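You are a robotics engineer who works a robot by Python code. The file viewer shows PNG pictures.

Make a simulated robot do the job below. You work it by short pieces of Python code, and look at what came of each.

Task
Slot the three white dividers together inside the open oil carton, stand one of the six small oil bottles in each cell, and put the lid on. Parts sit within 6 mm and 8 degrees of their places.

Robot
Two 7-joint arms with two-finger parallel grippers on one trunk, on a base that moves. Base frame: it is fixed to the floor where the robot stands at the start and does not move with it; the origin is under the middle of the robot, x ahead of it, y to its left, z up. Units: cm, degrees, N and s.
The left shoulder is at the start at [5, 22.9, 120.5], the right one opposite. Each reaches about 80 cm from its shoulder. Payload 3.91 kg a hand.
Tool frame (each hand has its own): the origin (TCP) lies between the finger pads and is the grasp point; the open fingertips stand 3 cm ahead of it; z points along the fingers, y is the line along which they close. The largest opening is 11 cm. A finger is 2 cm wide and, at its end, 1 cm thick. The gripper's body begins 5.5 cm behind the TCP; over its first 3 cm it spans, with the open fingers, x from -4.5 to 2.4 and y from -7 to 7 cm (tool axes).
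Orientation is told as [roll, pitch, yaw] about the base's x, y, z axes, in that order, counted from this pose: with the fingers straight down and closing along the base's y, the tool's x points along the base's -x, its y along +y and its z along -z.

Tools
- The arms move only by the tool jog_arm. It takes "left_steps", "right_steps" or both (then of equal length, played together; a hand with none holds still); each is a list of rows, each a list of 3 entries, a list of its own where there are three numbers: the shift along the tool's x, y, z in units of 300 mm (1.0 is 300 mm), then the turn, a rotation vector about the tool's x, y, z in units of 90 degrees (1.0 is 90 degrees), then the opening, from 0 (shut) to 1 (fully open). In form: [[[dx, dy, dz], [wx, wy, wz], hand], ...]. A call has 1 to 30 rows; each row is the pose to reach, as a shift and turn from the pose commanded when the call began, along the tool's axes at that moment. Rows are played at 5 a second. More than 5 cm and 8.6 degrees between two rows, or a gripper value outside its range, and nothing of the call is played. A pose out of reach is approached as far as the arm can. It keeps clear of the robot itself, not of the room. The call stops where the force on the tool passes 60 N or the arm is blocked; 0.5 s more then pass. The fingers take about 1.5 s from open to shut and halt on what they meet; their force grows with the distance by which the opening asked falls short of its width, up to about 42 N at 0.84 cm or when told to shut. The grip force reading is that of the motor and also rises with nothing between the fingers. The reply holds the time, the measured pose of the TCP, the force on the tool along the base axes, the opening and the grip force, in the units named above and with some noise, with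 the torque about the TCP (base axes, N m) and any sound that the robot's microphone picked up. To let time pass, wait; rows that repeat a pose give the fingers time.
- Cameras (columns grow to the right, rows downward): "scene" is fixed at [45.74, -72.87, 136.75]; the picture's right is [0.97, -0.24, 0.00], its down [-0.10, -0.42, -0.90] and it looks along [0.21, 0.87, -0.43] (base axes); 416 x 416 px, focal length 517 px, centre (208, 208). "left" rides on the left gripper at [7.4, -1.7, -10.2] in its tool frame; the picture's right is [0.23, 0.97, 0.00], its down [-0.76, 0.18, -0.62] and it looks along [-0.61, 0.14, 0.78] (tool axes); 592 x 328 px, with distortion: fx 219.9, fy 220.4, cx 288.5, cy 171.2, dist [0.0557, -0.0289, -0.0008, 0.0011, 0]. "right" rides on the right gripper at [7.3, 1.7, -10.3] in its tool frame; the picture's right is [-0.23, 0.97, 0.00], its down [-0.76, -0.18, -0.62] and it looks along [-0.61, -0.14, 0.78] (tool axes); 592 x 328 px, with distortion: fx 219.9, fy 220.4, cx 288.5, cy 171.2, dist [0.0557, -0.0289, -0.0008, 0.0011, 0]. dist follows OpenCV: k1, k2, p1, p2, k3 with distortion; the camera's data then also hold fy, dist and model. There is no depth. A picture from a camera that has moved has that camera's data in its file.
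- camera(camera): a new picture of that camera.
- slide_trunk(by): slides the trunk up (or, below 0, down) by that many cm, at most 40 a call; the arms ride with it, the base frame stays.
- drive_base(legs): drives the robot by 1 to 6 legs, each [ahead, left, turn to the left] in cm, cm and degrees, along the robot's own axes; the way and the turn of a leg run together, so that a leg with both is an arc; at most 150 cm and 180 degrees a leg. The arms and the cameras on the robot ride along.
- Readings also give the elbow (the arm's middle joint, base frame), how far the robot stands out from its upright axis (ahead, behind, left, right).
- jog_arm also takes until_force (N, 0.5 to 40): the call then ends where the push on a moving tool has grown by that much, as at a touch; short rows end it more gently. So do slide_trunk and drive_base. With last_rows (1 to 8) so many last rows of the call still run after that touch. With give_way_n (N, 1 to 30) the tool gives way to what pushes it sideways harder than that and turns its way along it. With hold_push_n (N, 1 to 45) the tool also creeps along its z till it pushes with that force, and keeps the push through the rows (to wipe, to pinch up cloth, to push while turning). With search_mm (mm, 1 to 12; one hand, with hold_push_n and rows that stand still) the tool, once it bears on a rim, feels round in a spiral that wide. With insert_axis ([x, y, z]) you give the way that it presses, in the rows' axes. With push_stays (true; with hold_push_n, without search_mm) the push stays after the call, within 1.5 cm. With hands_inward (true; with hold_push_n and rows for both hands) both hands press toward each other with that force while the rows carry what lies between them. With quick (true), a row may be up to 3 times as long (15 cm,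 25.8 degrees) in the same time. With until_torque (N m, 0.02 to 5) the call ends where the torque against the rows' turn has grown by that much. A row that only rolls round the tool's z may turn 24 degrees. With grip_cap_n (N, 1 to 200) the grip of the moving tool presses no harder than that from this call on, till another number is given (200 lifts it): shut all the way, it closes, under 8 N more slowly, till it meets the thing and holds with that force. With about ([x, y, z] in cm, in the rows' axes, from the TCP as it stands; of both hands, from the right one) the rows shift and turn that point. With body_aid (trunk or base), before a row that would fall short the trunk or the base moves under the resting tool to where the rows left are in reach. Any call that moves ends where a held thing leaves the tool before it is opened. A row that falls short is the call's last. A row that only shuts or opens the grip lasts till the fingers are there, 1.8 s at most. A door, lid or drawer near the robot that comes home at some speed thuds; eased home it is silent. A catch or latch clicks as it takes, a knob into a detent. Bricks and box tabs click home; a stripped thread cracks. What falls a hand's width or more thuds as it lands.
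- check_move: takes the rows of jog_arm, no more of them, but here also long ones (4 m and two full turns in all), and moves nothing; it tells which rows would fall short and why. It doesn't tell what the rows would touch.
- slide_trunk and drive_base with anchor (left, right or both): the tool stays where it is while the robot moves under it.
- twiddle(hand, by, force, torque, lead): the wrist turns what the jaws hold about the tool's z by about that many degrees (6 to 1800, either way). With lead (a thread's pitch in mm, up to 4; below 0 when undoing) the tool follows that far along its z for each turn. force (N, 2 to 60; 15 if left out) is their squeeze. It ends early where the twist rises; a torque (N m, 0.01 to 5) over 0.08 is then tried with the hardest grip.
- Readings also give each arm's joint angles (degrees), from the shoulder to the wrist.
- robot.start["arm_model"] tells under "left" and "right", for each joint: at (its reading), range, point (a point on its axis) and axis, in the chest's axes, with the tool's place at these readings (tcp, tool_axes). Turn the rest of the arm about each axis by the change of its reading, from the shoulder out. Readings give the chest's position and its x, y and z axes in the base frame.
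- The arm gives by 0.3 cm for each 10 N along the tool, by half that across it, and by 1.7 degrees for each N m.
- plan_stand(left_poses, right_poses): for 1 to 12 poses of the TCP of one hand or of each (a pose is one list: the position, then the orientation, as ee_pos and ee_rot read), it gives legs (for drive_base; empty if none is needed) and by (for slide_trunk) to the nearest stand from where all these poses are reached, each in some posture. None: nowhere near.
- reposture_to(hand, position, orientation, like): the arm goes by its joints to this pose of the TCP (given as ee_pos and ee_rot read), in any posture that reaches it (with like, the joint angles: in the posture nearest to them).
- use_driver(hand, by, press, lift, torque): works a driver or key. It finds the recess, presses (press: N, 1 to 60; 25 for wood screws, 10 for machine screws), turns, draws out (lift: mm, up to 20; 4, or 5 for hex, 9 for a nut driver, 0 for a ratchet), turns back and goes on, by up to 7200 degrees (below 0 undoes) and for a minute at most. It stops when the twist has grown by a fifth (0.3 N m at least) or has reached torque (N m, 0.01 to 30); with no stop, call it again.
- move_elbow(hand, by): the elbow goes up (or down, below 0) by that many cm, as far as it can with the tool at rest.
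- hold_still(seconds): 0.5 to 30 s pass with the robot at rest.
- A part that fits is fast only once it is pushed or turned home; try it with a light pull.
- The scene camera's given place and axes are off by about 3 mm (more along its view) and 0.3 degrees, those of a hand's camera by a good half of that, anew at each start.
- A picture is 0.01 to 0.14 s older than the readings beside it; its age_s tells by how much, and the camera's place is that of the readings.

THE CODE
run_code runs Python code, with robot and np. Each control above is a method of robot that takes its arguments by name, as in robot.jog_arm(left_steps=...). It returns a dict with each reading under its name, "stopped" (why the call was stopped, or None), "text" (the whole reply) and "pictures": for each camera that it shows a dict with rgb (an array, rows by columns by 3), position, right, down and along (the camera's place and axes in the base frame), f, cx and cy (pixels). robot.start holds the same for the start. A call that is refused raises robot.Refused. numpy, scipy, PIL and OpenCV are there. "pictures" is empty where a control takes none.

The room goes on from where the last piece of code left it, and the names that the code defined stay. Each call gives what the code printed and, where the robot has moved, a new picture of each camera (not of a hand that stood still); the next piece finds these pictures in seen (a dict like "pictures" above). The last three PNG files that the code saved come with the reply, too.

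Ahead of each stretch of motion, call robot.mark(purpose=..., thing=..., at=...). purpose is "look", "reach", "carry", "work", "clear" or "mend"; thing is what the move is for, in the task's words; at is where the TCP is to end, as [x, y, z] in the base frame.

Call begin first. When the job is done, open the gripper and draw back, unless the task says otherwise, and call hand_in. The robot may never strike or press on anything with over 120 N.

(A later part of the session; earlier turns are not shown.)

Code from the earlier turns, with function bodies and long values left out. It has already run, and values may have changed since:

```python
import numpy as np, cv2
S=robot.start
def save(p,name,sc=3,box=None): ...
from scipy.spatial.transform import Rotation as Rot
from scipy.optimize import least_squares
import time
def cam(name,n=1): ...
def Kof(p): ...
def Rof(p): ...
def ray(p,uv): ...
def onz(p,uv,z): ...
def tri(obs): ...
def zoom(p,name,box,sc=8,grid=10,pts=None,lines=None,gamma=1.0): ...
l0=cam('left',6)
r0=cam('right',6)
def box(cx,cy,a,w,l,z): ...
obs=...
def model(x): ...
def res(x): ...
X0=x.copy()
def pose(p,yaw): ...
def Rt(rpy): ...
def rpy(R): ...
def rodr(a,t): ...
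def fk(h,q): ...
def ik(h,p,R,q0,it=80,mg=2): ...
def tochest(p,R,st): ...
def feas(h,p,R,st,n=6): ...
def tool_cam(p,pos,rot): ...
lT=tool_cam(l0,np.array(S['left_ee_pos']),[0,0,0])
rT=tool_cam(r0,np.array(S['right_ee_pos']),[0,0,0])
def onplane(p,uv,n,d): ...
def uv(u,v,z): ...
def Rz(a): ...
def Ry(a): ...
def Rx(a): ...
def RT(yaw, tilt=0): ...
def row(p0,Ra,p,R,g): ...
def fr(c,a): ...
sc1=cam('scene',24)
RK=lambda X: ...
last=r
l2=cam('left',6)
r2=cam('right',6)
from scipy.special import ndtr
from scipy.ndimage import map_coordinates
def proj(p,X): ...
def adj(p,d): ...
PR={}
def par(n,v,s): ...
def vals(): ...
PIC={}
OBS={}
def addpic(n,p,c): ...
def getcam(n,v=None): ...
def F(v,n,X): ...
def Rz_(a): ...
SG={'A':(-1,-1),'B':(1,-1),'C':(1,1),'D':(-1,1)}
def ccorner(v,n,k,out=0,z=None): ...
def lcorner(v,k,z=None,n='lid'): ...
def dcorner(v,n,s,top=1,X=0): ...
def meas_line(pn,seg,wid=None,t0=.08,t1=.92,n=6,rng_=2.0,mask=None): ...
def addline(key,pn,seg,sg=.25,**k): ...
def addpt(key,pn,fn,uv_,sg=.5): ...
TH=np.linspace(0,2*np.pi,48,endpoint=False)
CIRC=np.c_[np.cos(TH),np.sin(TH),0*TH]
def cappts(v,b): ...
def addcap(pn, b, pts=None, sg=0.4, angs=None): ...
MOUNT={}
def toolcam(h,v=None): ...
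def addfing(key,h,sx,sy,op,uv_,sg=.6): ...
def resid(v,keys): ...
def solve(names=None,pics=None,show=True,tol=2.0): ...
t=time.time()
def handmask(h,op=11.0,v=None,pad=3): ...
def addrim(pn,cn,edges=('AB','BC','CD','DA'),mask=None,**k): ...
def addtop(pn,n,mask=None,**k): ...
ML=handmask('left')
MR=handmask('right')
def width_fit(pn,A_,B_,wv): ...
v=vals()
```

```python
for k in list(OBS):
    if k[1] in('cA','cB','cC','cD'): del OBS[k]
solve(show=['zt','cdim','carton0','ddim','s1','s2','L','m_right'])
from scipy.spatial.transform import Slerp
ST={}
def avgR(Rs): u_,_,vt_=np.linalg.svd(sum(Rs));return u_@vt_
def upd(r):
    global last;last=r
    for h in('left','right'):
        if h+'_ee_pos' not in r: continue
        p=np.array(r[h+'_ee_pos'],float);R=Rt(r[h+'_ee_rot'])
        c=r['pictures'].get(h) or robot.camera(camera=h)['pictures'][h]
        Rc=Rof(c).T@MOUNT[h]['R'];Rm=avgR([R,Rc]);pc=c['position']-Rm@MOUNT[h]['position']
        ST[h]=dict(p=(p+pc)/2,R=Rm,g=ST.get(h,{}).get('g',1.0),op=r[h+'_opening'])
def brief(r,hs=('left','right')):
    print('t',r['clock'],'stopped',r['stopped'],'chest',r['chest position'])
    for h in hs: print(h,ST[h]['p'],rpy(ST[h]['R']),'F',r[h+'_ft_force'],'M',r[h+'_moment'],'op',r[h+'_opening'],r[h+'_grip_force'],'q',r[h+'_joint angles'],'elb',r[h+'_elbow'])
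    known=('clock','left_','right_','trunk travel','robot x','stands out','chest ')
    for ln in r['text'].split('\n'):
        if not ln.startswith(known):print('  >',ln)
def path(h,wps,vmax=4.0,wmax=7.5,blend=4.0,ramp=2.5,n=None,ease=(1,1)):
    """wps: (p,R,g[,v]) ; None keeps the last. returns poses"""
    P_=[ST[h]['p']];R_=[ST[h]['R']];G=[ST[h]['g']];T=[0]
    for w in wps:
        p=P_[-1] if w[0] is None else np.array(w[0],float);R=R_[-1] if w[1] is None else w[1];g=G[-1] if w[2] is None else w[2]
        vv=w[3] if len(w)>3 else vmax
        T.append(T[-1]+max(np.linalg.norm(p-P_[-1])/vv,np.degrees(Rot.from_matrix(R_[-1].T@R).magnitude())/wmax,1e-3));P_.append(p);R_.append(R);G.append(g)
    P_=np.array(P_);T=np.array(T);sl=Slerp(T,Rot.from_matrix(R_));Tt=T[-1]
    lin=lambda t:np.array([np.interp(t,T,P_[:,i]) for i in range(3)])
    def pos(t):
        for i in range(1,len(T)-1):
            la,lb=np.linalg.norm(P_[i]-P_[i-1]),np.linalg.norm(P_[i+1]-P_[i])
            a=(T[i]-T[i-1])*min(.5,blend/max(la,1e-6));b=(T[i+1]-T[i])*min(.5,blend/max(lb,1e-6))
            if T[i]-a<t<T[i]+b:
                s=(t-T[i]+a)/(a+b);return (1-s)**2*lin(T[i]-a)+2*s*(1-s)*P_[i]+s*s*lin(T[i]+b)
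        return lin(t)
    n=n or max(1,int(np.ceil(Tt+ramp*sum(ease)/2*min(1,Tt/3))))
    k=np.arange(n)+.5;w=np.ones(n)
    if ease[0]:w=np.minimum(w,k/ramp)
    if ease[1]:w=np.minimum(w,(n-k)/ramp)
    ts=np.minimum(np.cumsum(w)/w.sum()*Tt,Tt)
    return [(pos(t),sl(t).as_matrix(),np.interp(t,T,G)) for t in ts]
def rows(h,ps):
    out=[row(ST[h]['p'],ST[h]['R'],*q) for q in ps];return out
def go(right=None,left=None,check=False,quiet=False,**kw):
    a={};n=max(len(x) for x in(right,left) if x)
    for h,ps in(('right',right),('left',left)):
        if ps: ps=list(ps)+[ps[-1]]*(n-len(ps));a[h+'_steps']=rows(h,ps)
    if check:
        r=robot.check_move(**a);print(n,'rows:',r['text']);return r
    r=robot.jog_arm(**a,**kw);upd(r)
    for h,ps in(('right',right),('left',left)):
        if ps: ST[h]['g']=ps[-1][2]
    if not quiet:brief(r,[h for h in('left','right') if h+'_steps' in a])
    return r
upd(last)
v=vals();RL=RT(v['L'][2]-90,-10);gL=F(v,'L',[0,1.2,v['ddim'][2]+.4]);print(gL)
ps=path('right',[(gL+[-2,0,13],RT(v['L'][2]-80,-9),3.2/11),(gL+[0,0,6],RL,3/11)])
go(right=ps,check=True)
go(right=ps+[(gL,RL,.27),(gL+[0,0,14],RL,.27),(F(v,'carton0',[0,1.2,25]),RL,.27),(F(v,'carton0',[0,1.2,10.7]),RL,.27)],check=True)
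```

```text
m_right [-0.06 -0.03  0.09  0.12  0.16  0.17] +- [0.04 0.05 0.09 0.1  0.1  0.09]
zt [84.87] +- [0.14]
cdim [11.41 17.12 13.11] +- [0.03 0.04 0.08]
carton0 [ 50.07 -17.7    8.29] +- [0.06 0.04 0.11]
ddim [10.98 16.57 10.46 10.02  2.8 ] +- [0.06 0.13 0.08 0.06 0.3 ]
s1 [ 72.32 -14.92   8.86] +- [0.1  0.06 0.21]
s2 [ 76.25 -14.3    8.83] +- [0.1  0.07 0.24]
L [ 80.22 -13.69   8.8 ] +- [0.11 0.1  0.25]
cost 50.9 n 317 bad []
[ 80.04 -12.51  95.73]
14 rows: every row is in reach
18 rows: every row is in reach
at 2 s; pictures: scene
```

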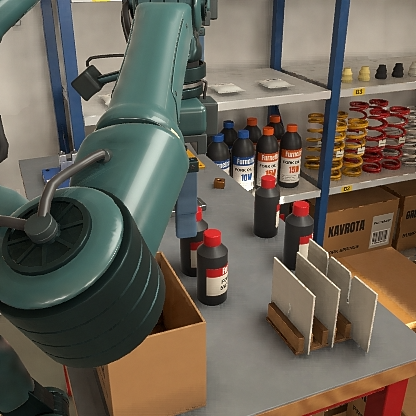

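```python
robot.mark(purpose="reach",thing="long white divider",at=gL.tolist())
r=go(right=ps)
r3=cam('right',6);s3=cam('scene',8);addpic('r3',r3,'right')
v=vals()
LN=[(dcorner(v,n,-1),dcorner(v,n,1)) for n in('s1','s2','L')]
zoom(getcam('r3'),'a.png',(130,0,450,230),5,20,lines=LN)
zoom(s3,'b.png',(200,100,416,380),4,20)
```

```text
t 5.2 stopped None chest [18.34, -0.05, 120.61]
right [ 80.07 -12.55 101.86] [ -0.06   9.93 -81.36] F [-0.4, -0.5, -0.2] M [0.03, -0.01, 0.02] op 2.98 0.0 q [87.2, 15.7, -83.1, 46.8, -86.9, 88.9, -67.7] elb [53.92, -29.58, 119.33]
  > right joints allow a turn about the tool's z of: [240.0, -100.0]
at 5 s; pictures: scene, right, a.png, b.png
```

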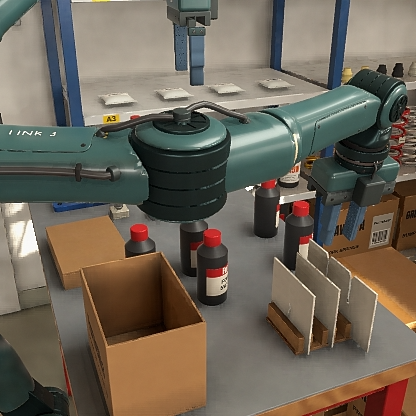

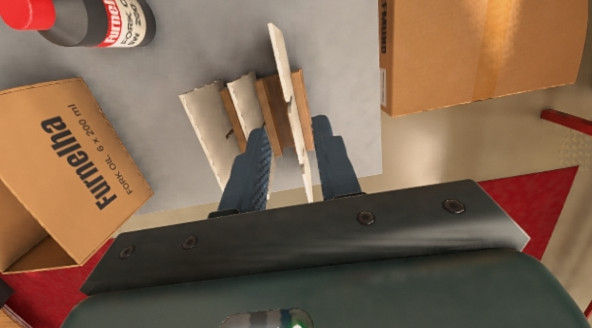

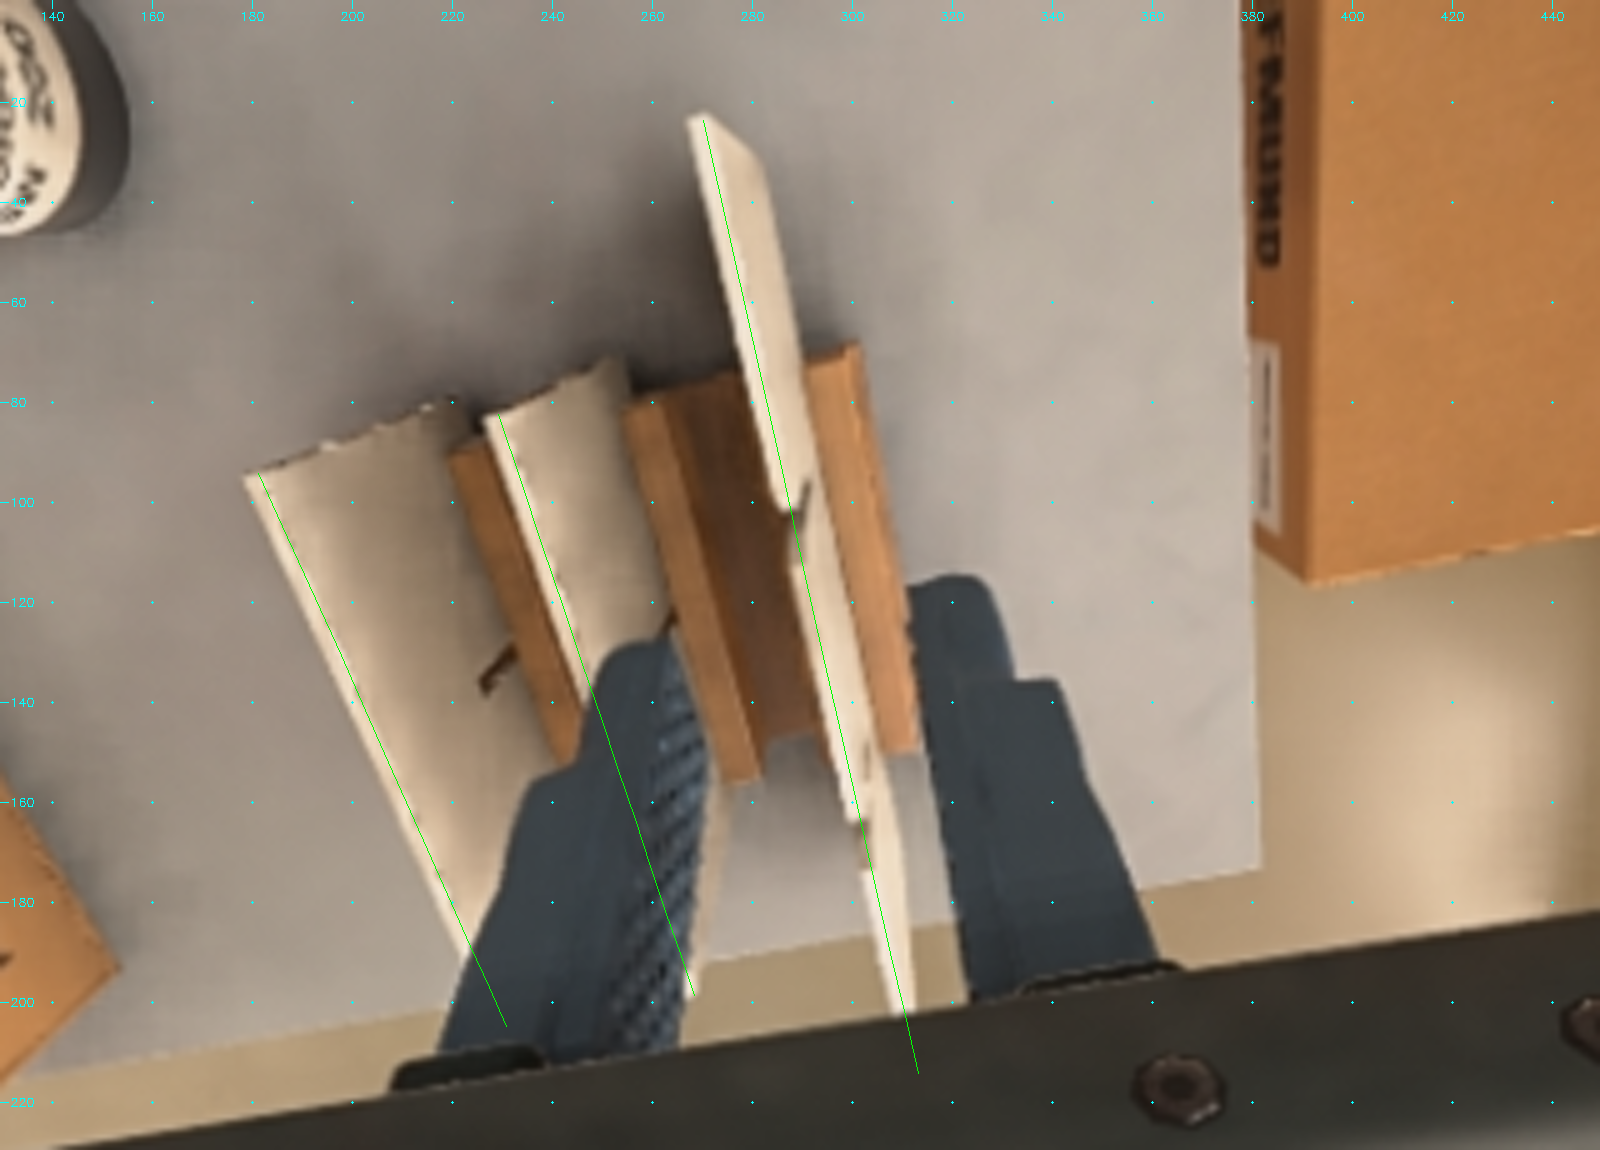

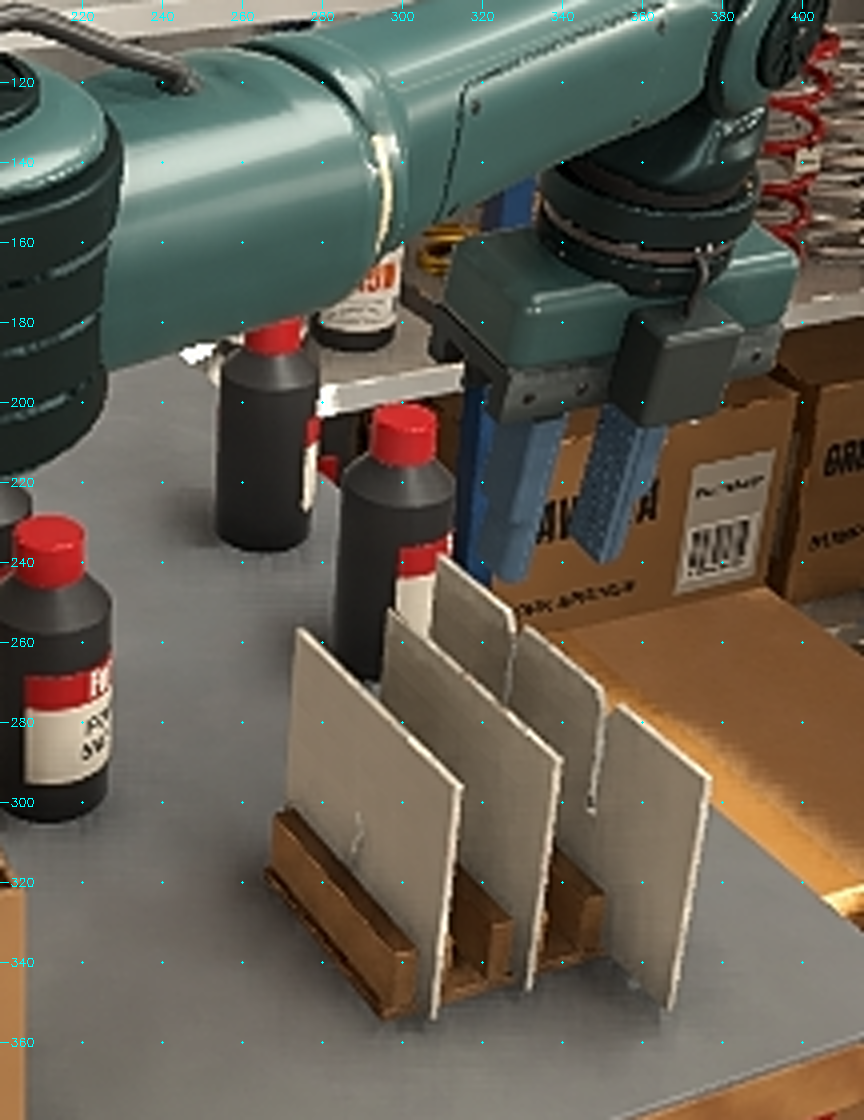

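```python
c=getcam('r3')
zoom(c,'a.png',(255,10,325,125),12,5,gamma=1.6)
zoom(c,'b.png',(165,60,325,210),8,5,gamma=1.3)
zoom(c,'c.png',(0,60,170,290),6,10,lines=[(ccorner(v,'carton0',a,.15,z),ccorner(v,'carton0',b,.15,z)) for a,b in('AB','BC','CD') for z in(0,None)])
```

```text
at 5 s; pictures: a.png, b.png, c.png
```

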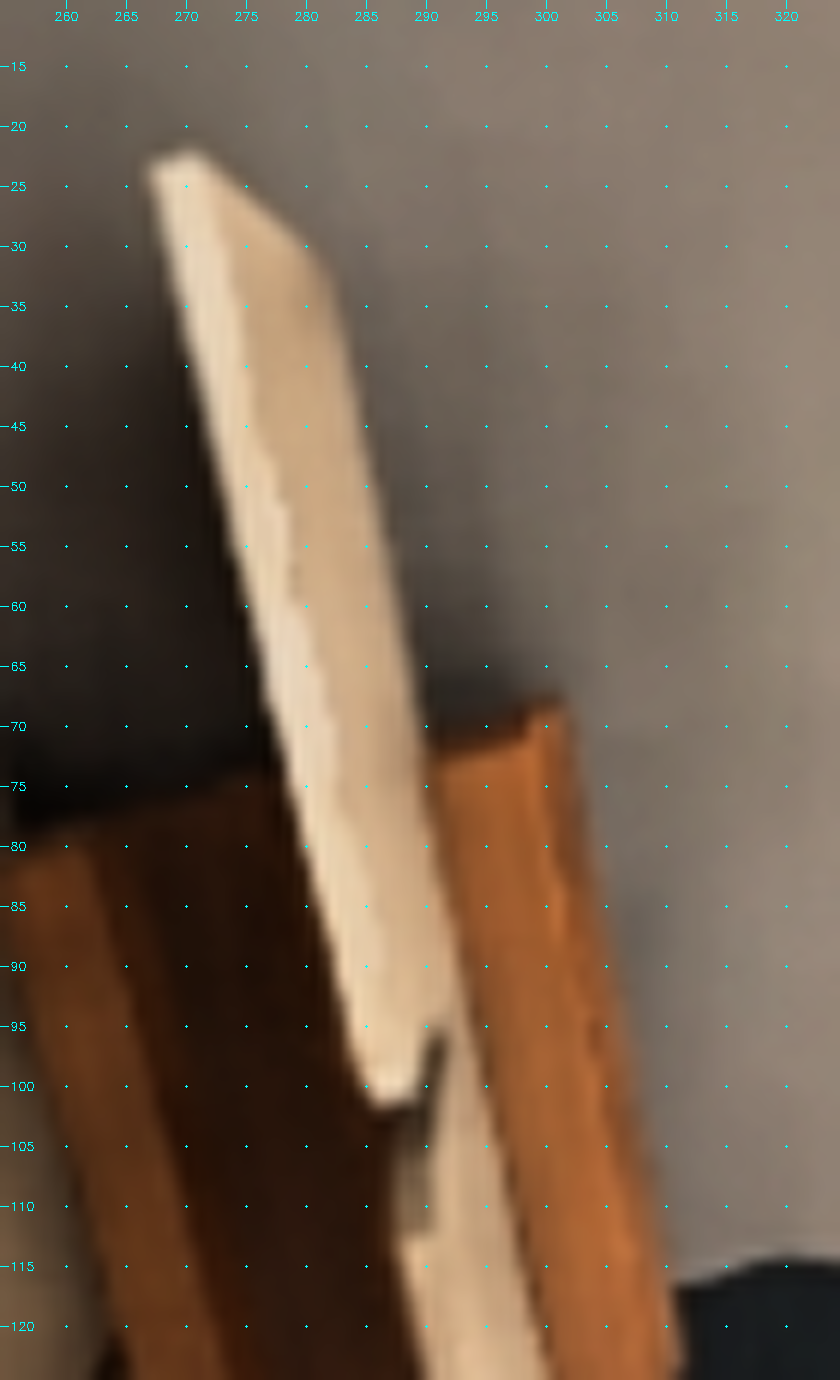

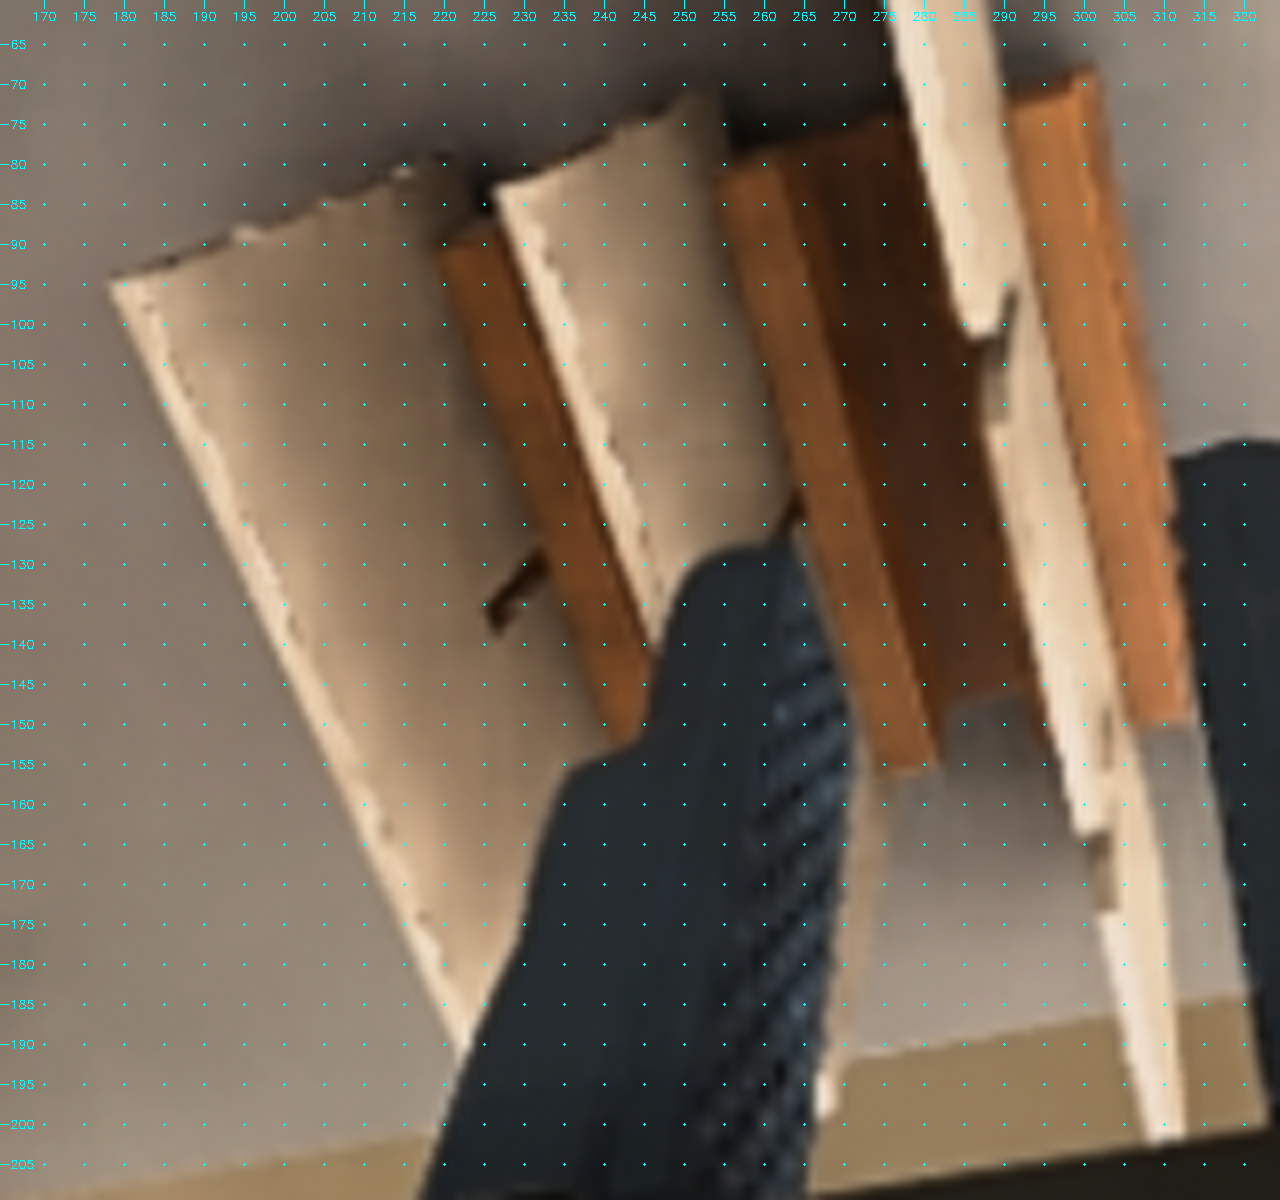

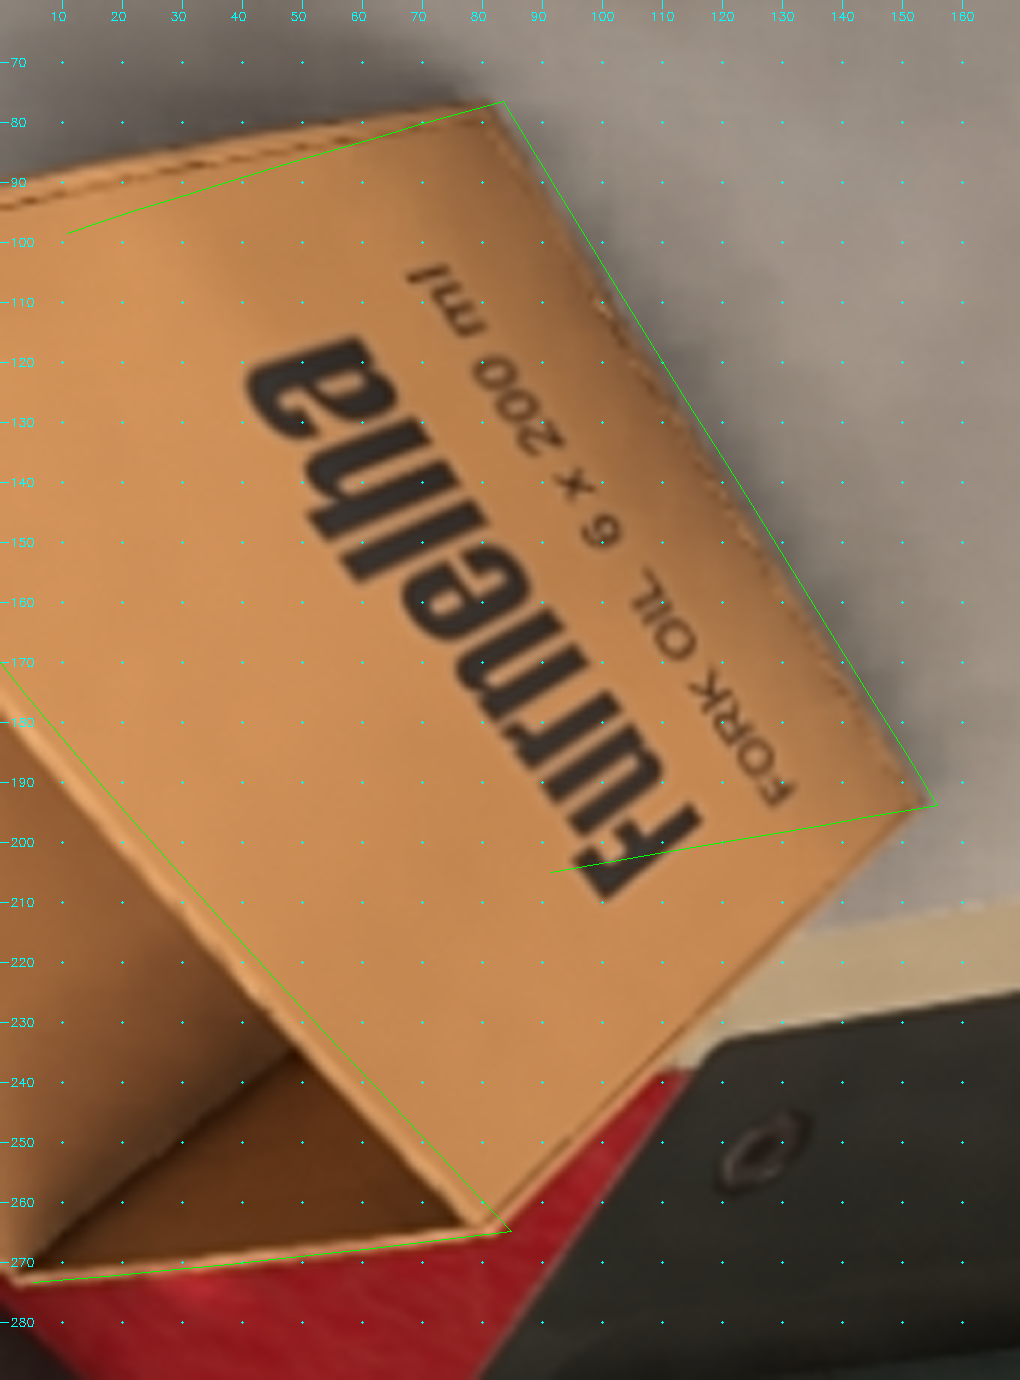

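```python
par('mouth',.5,.2)
def slotpt(v,n,s1_,s2_,X=0,dz=0): d=v['ddim'];return F(v,n,[X,s1_*d[4]+s2_*v['mouth'][0],d[2]-dz])
for n,s_,u,w in[('L',1,269.1,22.5),('s2',1,228.2,82.4),('s1',1,180,94.5),('s2',-1,267,199.2)]:
    addpt(n+str(s_),'r3',lambda v,n=n,s_=s_:dcorner(v,n,s_),(u,w),.4)
addpt('Lb','r3',lambda v:dcorner(v,'L',1,0,.15),(281.7,31.5),.8)
for a,b,u,w in[(1,1,286.8,101.4),(1,-1,289.2,112.6),(-1,1,300.8,163.7),(-1,-1,303,173.4)]:
    addpt('m%d%d'%(a,b),'r3',lambda v,a=a,b=b:slotpt(v,'L',a,b),(u,w),.4)
for k,z,u,w in[('B',0,153,194.5),('C',0,82,76.5)]: addpt('cb'+k,'r3',lambda v,k=k,z=z:ccorner(v,'carton0',k,.15,z),(u,w),.6)
addpt('cBm','r3',lambda v:ccorner(v,'carton0','B'),(80.5,264),.6)
for i,(sx,sy,uv_) in enumerate([(1,1,(310.3,117)),(1,-1,(263.8,127)),(-1,-1,(271.8,152.5))]):addfing('3_%d'%i,'right',sx,sy,2.98,uv_,.7)
solve(show=False)
M3=handmask('right',2.98)
for n in('s1','s2','L'):
    print(n,addline('e'+n,'r3',lambda v,n=n:(dcorner(v,n,-1,1,-.15),dcorner(v,n,1,1,-.15)),mask=M3,n=10,t0=.03,t1=.97))
addrim('r3','carton0',('AB','BC'),M3)
print(addline('vB','r3',lambda v:(ccorner(v,'carton0','B',.15,0),ccorner(v,'carton0','B',.15)),mask=M3))
print(addline('bBC','r3',lambda v:(ccorner(v,'carton0','B',.15,0),ccorner(v,'carton0','C',.15,0)),mask=M3,sg=.5))
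solve()
print(PR['n_r3'][0],PR['n_r2'][0],PR['n_r0'][0])
```

```text
cost 60.0 n 347 bad []
s1 [ 0.13  0.13  0.08  0.05 -0.02 -0.02  0.  ]
s2 [0.08 0.2  0.1 ]
L [ 0.    0.03  0.08 -0.15 -0.15]
r3 AB [-0.02  0.03  0.   -0.02  0.03]
r3 BC [-0.6  -0.72 -0.52 -0.62]
[1.3  1.2  1.38]
[-0.2  -0.02  0.    0.08]
m_scene [0.09 0.22 0.93 0.21 0.15 0.  ] +- [0.11 0.11 0.11 0.06 0.08 0.06]
m_left [ 0.27  0.37  0.31  0.11 -0.07 -0.21] +- [0.03 0.06 0.08 0.11 0.08 0.08]
m_right [-0.09 -0.05  0.1   0.15  0.01  0.14] +- [0.03 0.05 0.08 0.08 0.07 0.07]
zt [84.92] +- [0.1]
cdim [11.41 17.08 13.12] +- [0.02 0.02 0.04]
carton0 [ 50.04 -17.67   8.23] +- [0.04 0.03 0.1 ]
ddim [10.97 16.67 10.46 10.    2.79] +- [0.04 0.06 0.05 0.06 0.02]
s1 [ 72.3  -14.92   8.84] +- [0.04 0.04 0.16]
s2 [ 76.23 -14.3    8.67] +- [0.04 0.04 0.17]
L [ 80.2  -13.69   8.84] +- [0.04 0.04 0.13]
bdim [ 1.4  12.31 10.63] +- [0.01 0.05 0.05]
b1 [52.38  1.16] +- [0.05 0.04]
b2 [62.3   5.69] +- [0.05 0.04]
b3 [63.34 -3.22] +- [0.04 0.03]
b4 [79.42 15.94] +- [0.09 0.09]
b5 [80.97  3.22] +- [0.06 0.07]
b6 [59.01 65.07] +- [0.12 0.22]
lid [43.89 14.89 10.99] +- [0.06 0.07 0.17]
ldim [12.54 18.25  3.31] +- [0.06 0.09 0.07]
fing [0.97 2.96 0.06] +- [0.02 0.07 0.02]
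mouth [0.46] +- [0.02]
cost 72.9 n 378 bad [(('r3', 'vB'), [-2.9, -2.5, -3.2])]
[ 0.01 -0.01  0.01 -0.01 -0.09  0.05] [-0.   -0.   -0.04  0.02  0.05 -0.06] [-0.01  0.01  0.02  0.02  0.05  0.01]
at 5 s; pictures: none, as the robot has not moved
```

```python
del OBS[('r3','vB')]
solve(show=False)
v=vals();RL=RT(v['L'][2]-90,-10);gL=F(v,'L',[0,1.1,v['ddim'][2]+.4]);print(gL)
ps=path('right',[(gL,RL,1.8/11)],vmax=2.0,ramp=1.5)
ps+=[(gL,RL,0.)]
robot.mark(purpose="reach",thing="long white divider",at=gL.tolist())
r=go(right=ps)
r4=cam('right',6);addpic('r4',r4,'right')
zoom(getcam('r4'),'a.png',(130,0,450,230),5,20,lines=[(dcorner(v,n,-1),dcorner(v,n,1)) for n in('s1','s2','L')]+[(dcorner(v,'L',-1,0,.15),dcorner(v,'L',1,0,.15)),(dcorner(v,'L',1,1,.15),dcorner(v,'L',1,0,.15))])
```

```text
cost 62.3 n 375 bad []
[ 80.02 -12.59  95.79]
t 7.2 stopped None chest [18.34, -0.06, 120.61]
right [ 79.97 -12.64  95.74] [ -0.19  10.02 -80.9 ] F [-1.4, 0.4, 0.3] M [0.01, -0.03, -0.02] op 0.21 41.7 q [81.8, 14.9, -84.5, 44.7, -88.6, 83.4, -70.3] elb [53.52, -29.06, 116.38]
  > right joints allow a turn about the tool's z of: [240.0, -100.0]
at 7 s; pictures: scene, right, a.png
```

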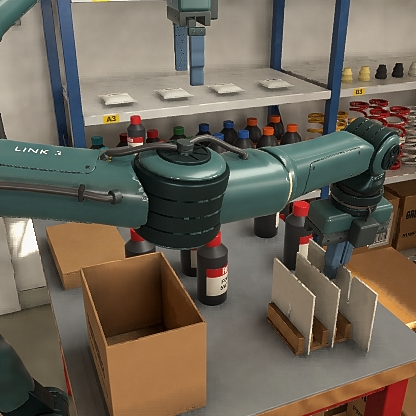

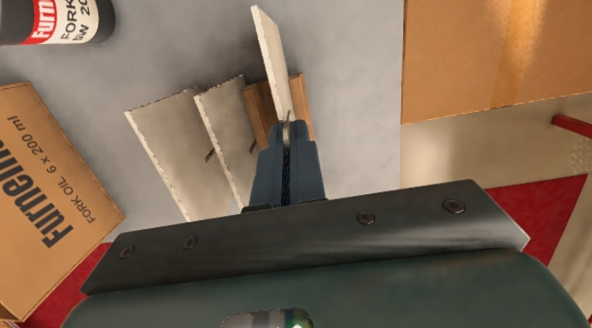

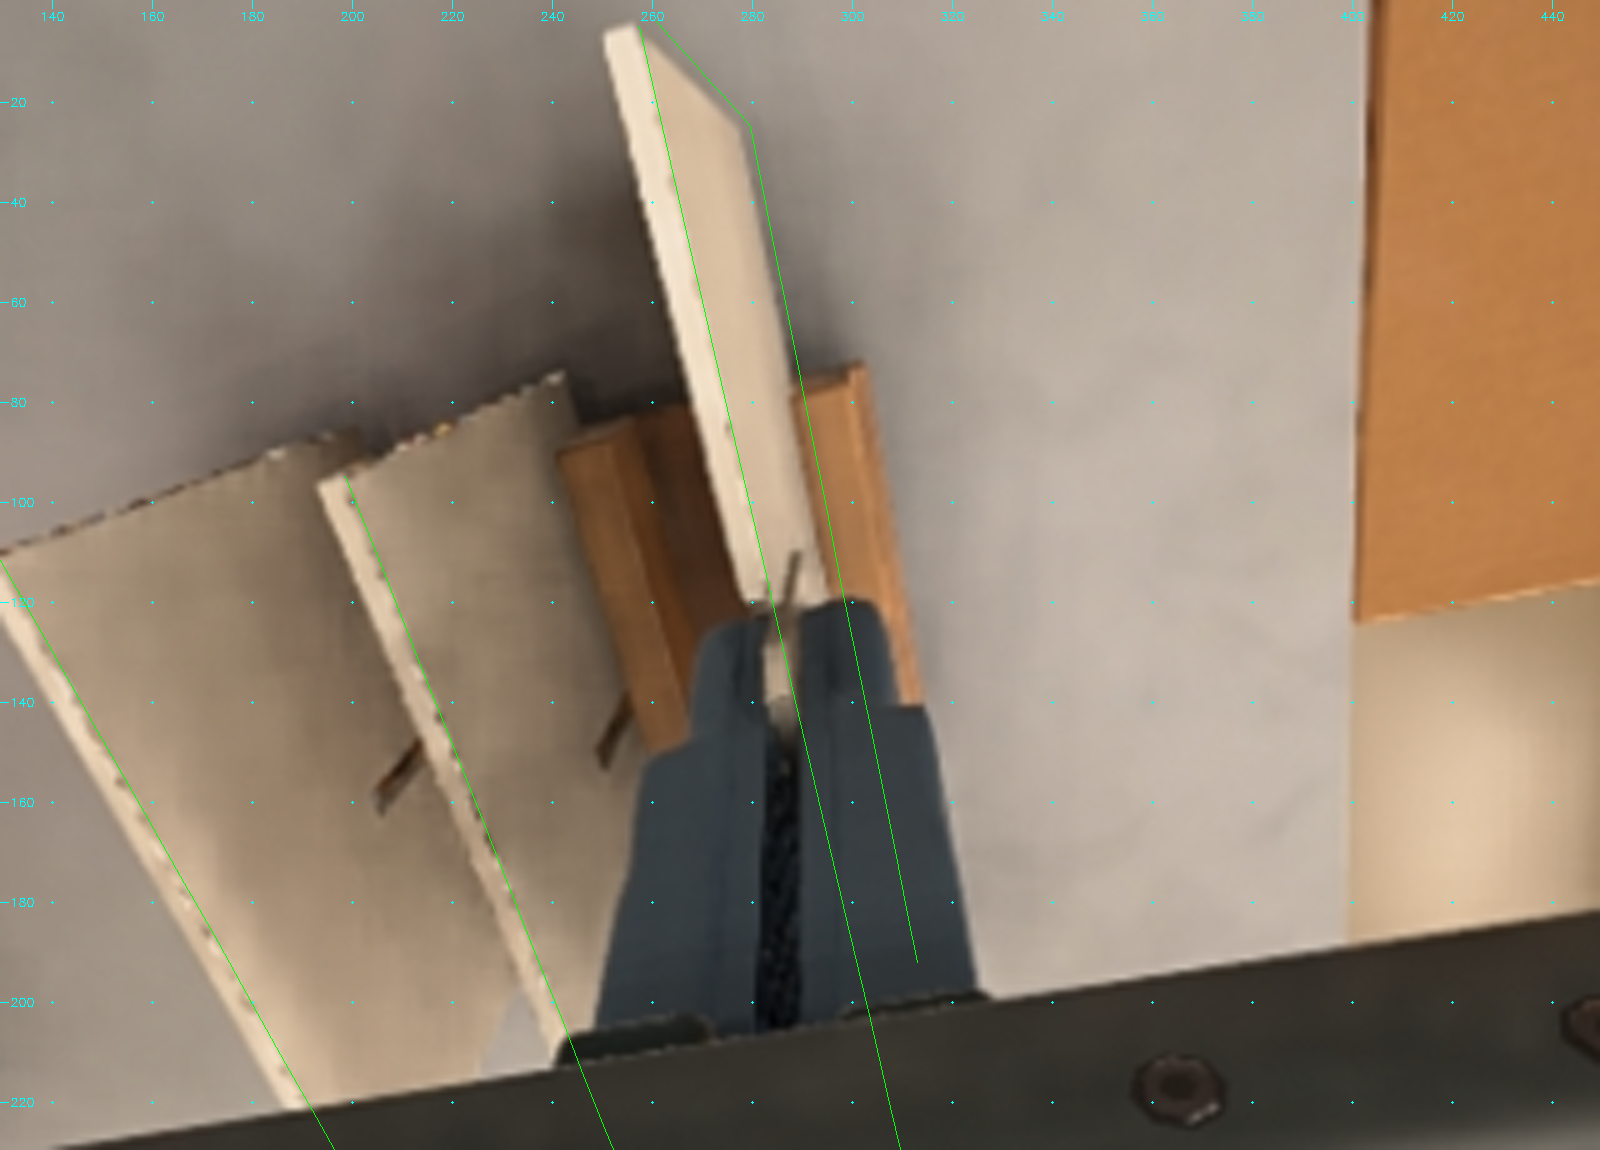

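```python
def fkw(h,r):
    p,R,_,_=fk(h,r[h+'_joint angles']);C=np.array(r['chest axes']).T;return np.array(r['chest position'])+C@p,C@R
def camtool(h,c): Rc=Rof(c).T@MOUNT[h]['R'];return c['position']-Rc@MOUNT[h]['position'],Rc
p,R=fkw('right',last);print('fk',p,rpy(R));print('read',last['right_ee_pos'],last['right_ee_rot']);p,R=camtool('right',r4);print('cam',p,rpy(R))
def handpic(n,h,k=6):
    p=cam(h,k);s=ST[h];p['position']=s['p']+s['R']@MOUNT[h]['position'];R=MOUNT[h]['R']@s['R'].T;p['right'],p['down'],p['along']=R;p['tool']=(s['p'].copy(),s['R'].copy());p['op']=s['op']
    addpic(n,p,h);return getcam(n)
c=handpic('r4','right')
M4=handmask('right',.21)
for n in('s1','s2'):
    print(n,addline('e'+n,'r4',lambda v,n=n:(dcorner(v,n,-1,1,-.15),dcorner(v,n,1,1,-.15)),mask=M4,n=10,t0=.03,t1=.97,rng_=3.5))
zoom(c,'a.png',(235,0,335,160),8,5,gamma=1.2)
zoom(c,'b.png',(110,70,270,170),8,5,gamma=1.2)
v=vals()
zoom(c,'c.png',(0,70,140,328),5,10,lines=[(ccorner(v,'carton0',a,.15,z),ccorner(v,'carton0',b,.15,z)) for a,b in('BC',) for z in(0,None)])
```

```text
fk [ 79.98 -12.69  95.74] [ -0.09   9.91 -80.88]
read [80.06, -12.65, 95.69] [-0.2, 10.0, -80.9]
cam [ 79.88 -12.62  95.78] [ -0.19  10.04 -80.89]
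s1 [-0.97 -1.02 -1.12 -1.07 -1.1  -1.1 ]
s2 [-0.62 -0.8  -0.9  -1.17 -1.17 -1.22]
at 7 s; pictures: a.png, b.png, c.png
```

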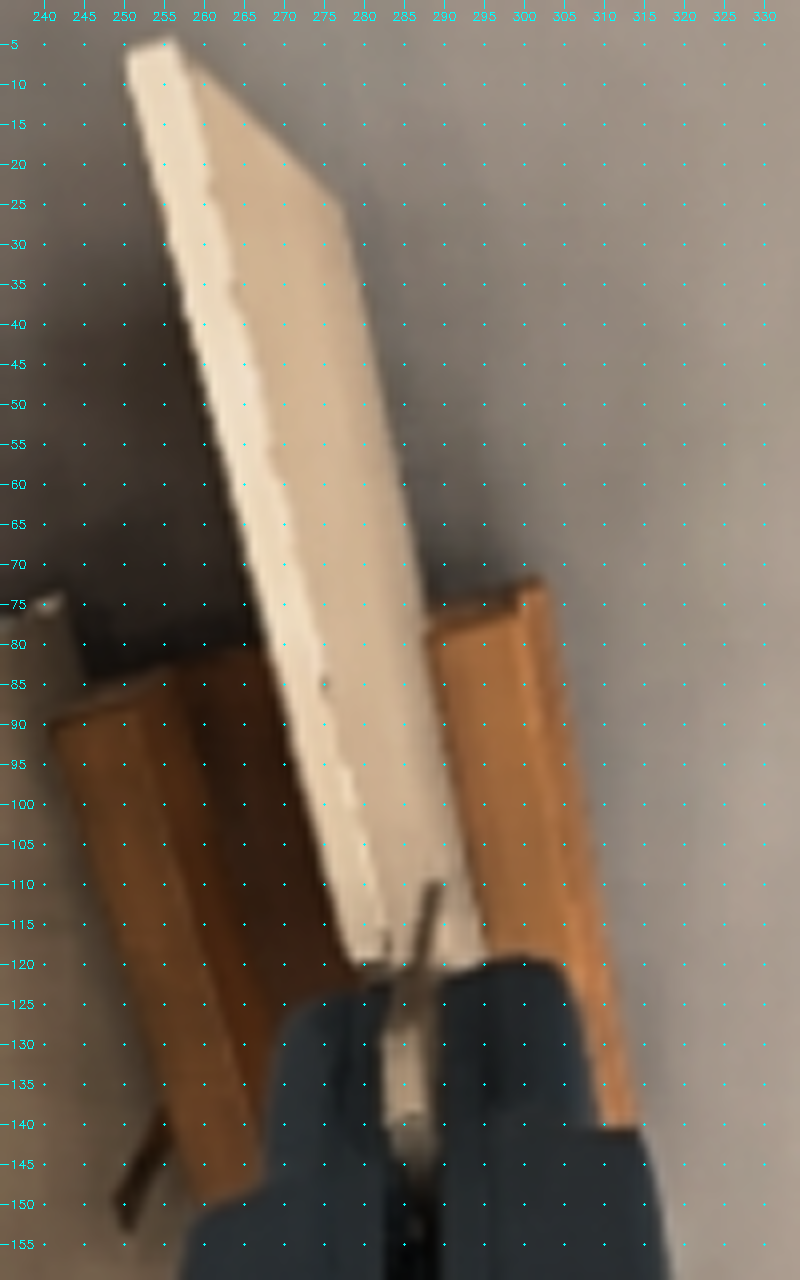

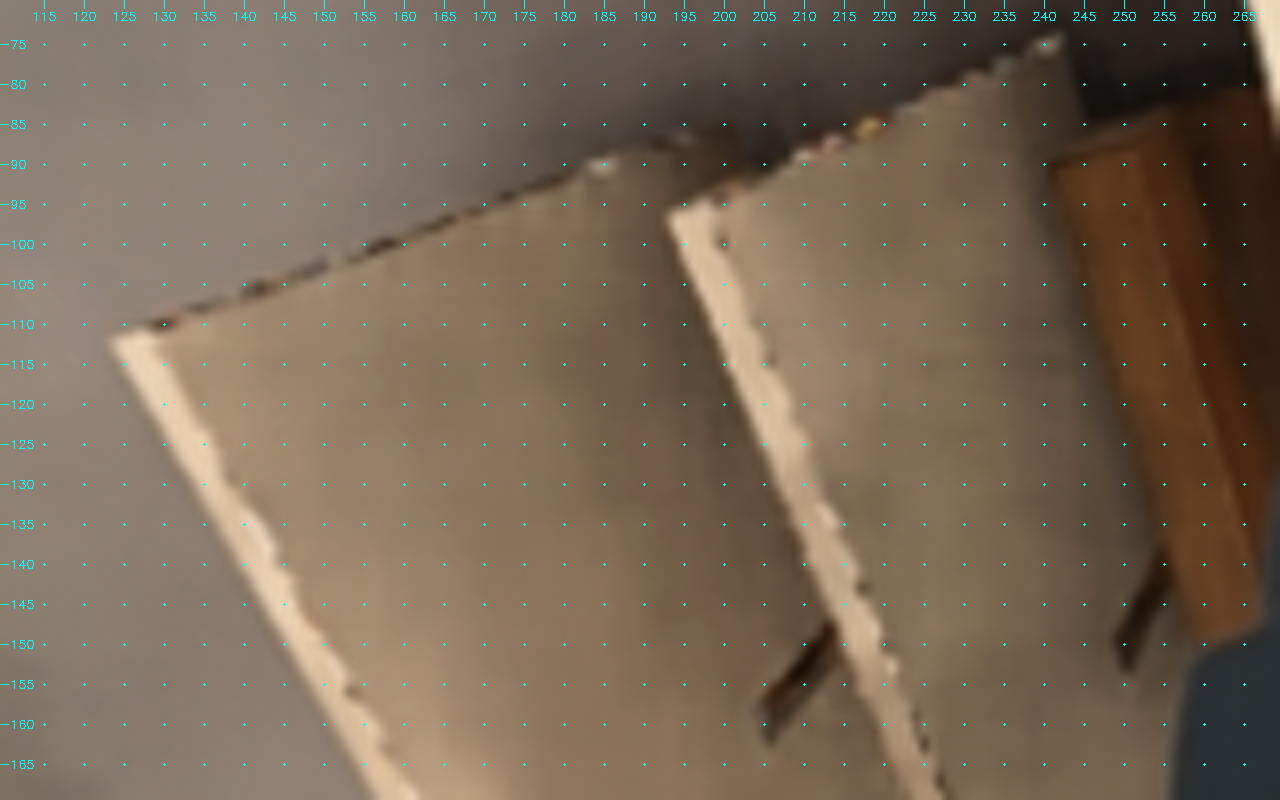

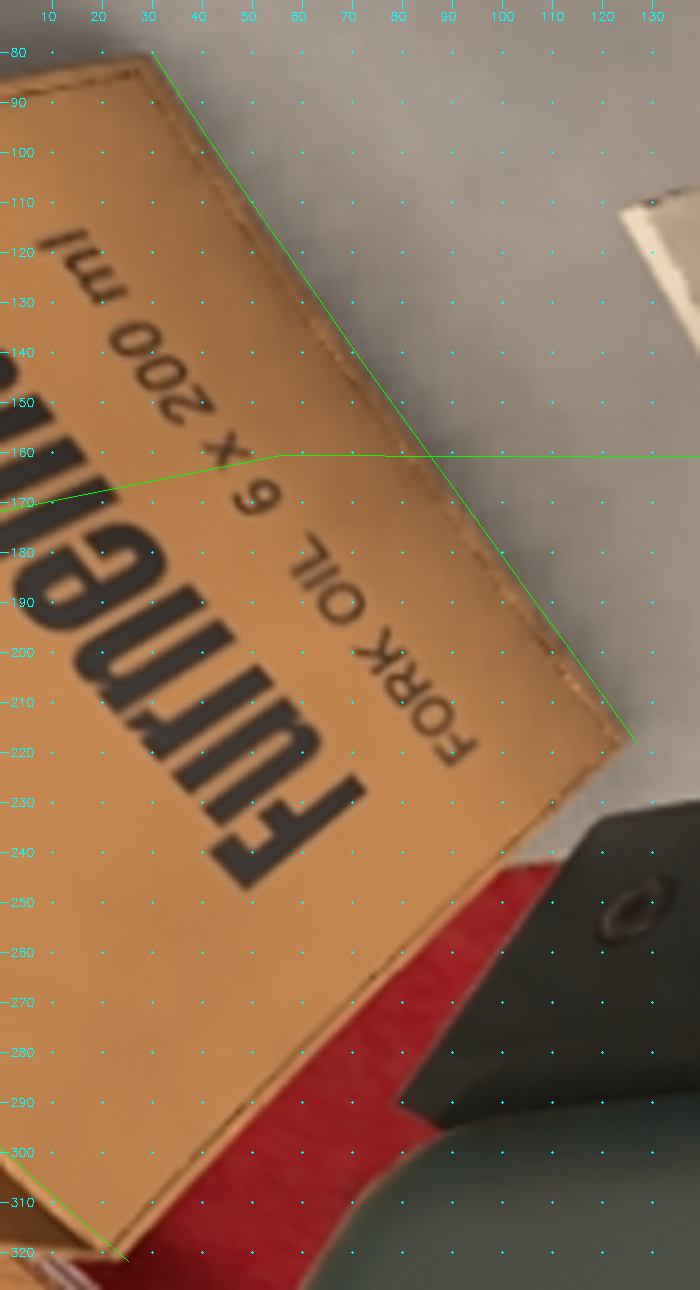

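```python
CH=[]
def upd(r):
    global last;last=r
    ch=np.array(r['chest position'],float)
    if CH and np.abs(np.mean(CH,0)-ch).max()>.2: CH.clear()
    CH.append(ch)
    for h in('left','right'):
        p=np.array(r[h+'_ee_pos'],float);R=Rt(r[h+'_ee_rot'])
        c=r['pictures'].get(h) or robot.camera(camera=h)['pictures'][h]
        pf,Rf=fkw(h,r);pf=pf-ch+np.mean(CH,0)
        Rc=Rof(c).T@MOUNT[h]['R'];Rm=avgR([R,Rc,Rf]);pc=c['position']-Rm@MOUNT[h]['position']
        ST[h]=dict(p=(p+pc+pf)/3,R=Rm,g=ST.get(h,{}).get('g',1.0),op=r[h+'_opening'],dev=np.array([p,pc,pf])-(p+pc+pf)/3)
CH+= [np.array([18.33,.06,120.52]),np.array([18.34,-.05,120.61])]
upd(last);c=handpic('r4','right')
def HD(v,n,X):
    # held divider local (X normal, Y along, Z from top, down positive) -> tool
    q=v[n];X=np.asarray(X,float);return q[:3]+X[...,[1,0,2]]@Rot.from_rotvec(q[3:],degrees=True).as_matrix().T
def addtoolpt(key,h,fn,uv_,sg=.4): OBS[(None,key)]=lambda v,c:(proj(toolcam(h,v),fn(v))[0]-uv_)/sg
def addtoolline(key,pn,seg,sg=.25,**k):
    c=getcam(pn);h=PIC[pn][1];tc=toolcam(h);Rw=c['R'].T@tc['R'];tw=c['position']-Rw@tc['position']
    if k.get('wid') is not None:k['wid']=Rw@k['wid']
    o=meas_line(pn,lambda v:tuple(Rw@x+tw for x in seg(v)),**k);OBS.pop((None,key),None)
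    if not o:return []
    t=np.array([a[0] for a in o]);uvs=np.array([a[1] for a in o]);nv=np.array([a[2] for a in o])
    def f(v,c):
        A_,B_=seg(v);return ((proj(toolcam(h,v),A_+np.outer(t,B_-A_))-uvs)*nv).sum(1)/sg
    OBS[(None,key)]=f;return np.round([a[3] for a in o],2)
def toolpose(pn,v=None):
    v=v or vals();c=getcam(pn,v);tc=toolcam(PIC[pn][1],v);Rw=c['R'].T@tc['R'];return c['position']-Rw@tc['position'],Rw
v=vals();p4,R4=toolpose('r4');x=R4.T@(F(v,'L',[0,0,v['ddim'][2]])-p4);print(x)
par('hL',[x[0],0,x[2],0,10,0],[.5,.03,.5,.15,1,.15])
print(HD(vals(),'hL',[0,8.3,0]),R4.T@(dcorner(v,'L',1)-p4))
```

```text
[-1.1   0.04  0.16]
[ 7.08  0.   -1.28] [7.11 0.09 1.6 ]
at 7 s; pictures: none, as the robot has not moved
```

```python
par('hL',[x[0],0,x[2],0,-10,0],[.5,.03,.5,.15,1,.15])
for n,u,w in[('s2',195.8,95.6),('s1',125.7,111.3)]: addpt(n+'1','r4',lambda v,n=n:dcorner(v,n,1),(u,w),.4)
addpt('cbB','r4',lambda v:ccorner(v,'carton0','B',.15,0),(125.8,217.7),.6);addpt('cbC','r4',lambda v:ccorner(v,'carton0','C',.15,0),(29,80),.7);addpt('cBm','r4',lambda v:ccorner(v,'carton0','B'),(22.5,320),.7)
addtoolpt('hL1','right',lambda v:HD(v,'hL',[0,v['ddim'][1]/2,0]),(253.3,5.0))
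addtoolpt('hL2','right',lambda v:HD(v,'hL',[.15,v['ddim'][1]/2,v['ddim'][3]]),(277.5,25.2),.5)
addtoolpt('hL3','right',lambda v:HD(v,'hL',[0,v['ddim'][4]+v['mouth'][0],0]),(281,120.2),.5)
def link(v,c):
    p,R=toolpose('r4',v);a=R@HD(v,'hL',[0,8,v['ddim'][3]])+p;b=R@HD(v,'hL',[0,-8,v['ddim'][3]])+p;m=Rz_(v['L'][2]).T@((a+b)/2-F(v,'L',[0,0,v['ddim'][2]-v['ddim'][3]]))
    return np.array([m[1]/.02,m[2]/.02,(a[2]-b[2])/.03])
OBS[('r4','link')]=link
solve(show=False)
print(addtoolline('hLe','r4',lambda v:(HD(v,'hL',[-.15,8.2,0]),HD(v,'hL',[-.15,3.5,0]))))
print(addtoolline('hLb','r4',lambda v:(HD(v,'hL',[.15,8.2,v['ddim'][3]]),HD(v,'hL',[.15,4.7,v['ddim'][3]])),n=4))
print(addtoolline('hLv','r4',lambda v:(HD(v,'hL',[.15,v['ddim'][1]/2,0]),HD(v,'hL',[.15,v['ddim'][1]/2,v['ddim'][3]])),n=4))
solve();print(PR['n_r4'][0],PR['n_r3'][0])
```

```text
cost 69.6 n 406 bad [(('r3', 'm11'), [-1.0, -3.3])]
[0.05 0.23 0.15 0.23 0.25 0.25]
[-0.02 -0.02  0.05 -0.1 ]
[0.6  0.4  0.35 0.45]
m_scene [ 0.1   0.21  0.97  0.21  0.17 -0.  ] +- [0.1  0.11 0.1  0.05 0.08 0.06]
m_left [ 0.26  0.38  0.31  0.07 -0.07 -0.2 ] +- [0.03 0.05 0.08 0.11 0.08 0.08]
m_right [-0.07 -0.05  0.1   0.13  0.07  0.17] +- [0.02 0.05 0.08 0.07 0.06 0.06]
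zt [84.99] +- [0.09]
cdim [11.4  17.08 13.08] +- [0.02 0.02 0.04]
carton0 [ 50.03 -17.67   8.25] +- [0.04 0.03 0.09]
ddim [10.94 16.59 10.42 10.02  2.82] +- [0.04 0.05 0.04 0.06 0.02]
s1 [ 72.27 -14.91   8.86] +- [0.03 0.04 0.14]
s2 [ 76.21 -14.29   8.74] +- [0.03 0.04 0.14]
L [ 80.16 -13.68   8.83] +- [0.03 0.04 0.12]
bdim [ 1.4  12.26 10.58] +- [0.01 0.05 0.05]
b1 [52.36  1.15] +- [0.04 0.04]
b2 [62.27  5.68] +- [0.04 0.04]
b3 [63.32 -3.23] +- [0.04 0.03]
b4 [79.38 15.92] +- [0.09 0.09]
b5 [80.93  3.21] +- [0.06 0.07]
b6 [58.97 65.03] +- [0.12 0.22]
lid [43.87 14.86 10.99] +- [0.06 0.07 0.16]
ldim [12.53 18.26  3.28] +- [0.06 0.09 0.07]
fing [0.97 2.95 0.06] +- [0.02 0.07 0.02]
mouth [0.49] +- [0.02]
hL [ -1.08  -0.     0.16  -0.06 -10.08   0.01] +- [0.04 0.02 0.09 0.08 0.11 0.11]
cost 72.1 n 420 bad [(('r3', 'm11'), [-1.0, -3.4])]
[ 0.03 -0.01 -0.01  0.   -0.03  0.02] [-0.01 -0.    0.04 -0.03 -0.04  0.03]
at 7 s; pictures: none, as the robot has not moved
```

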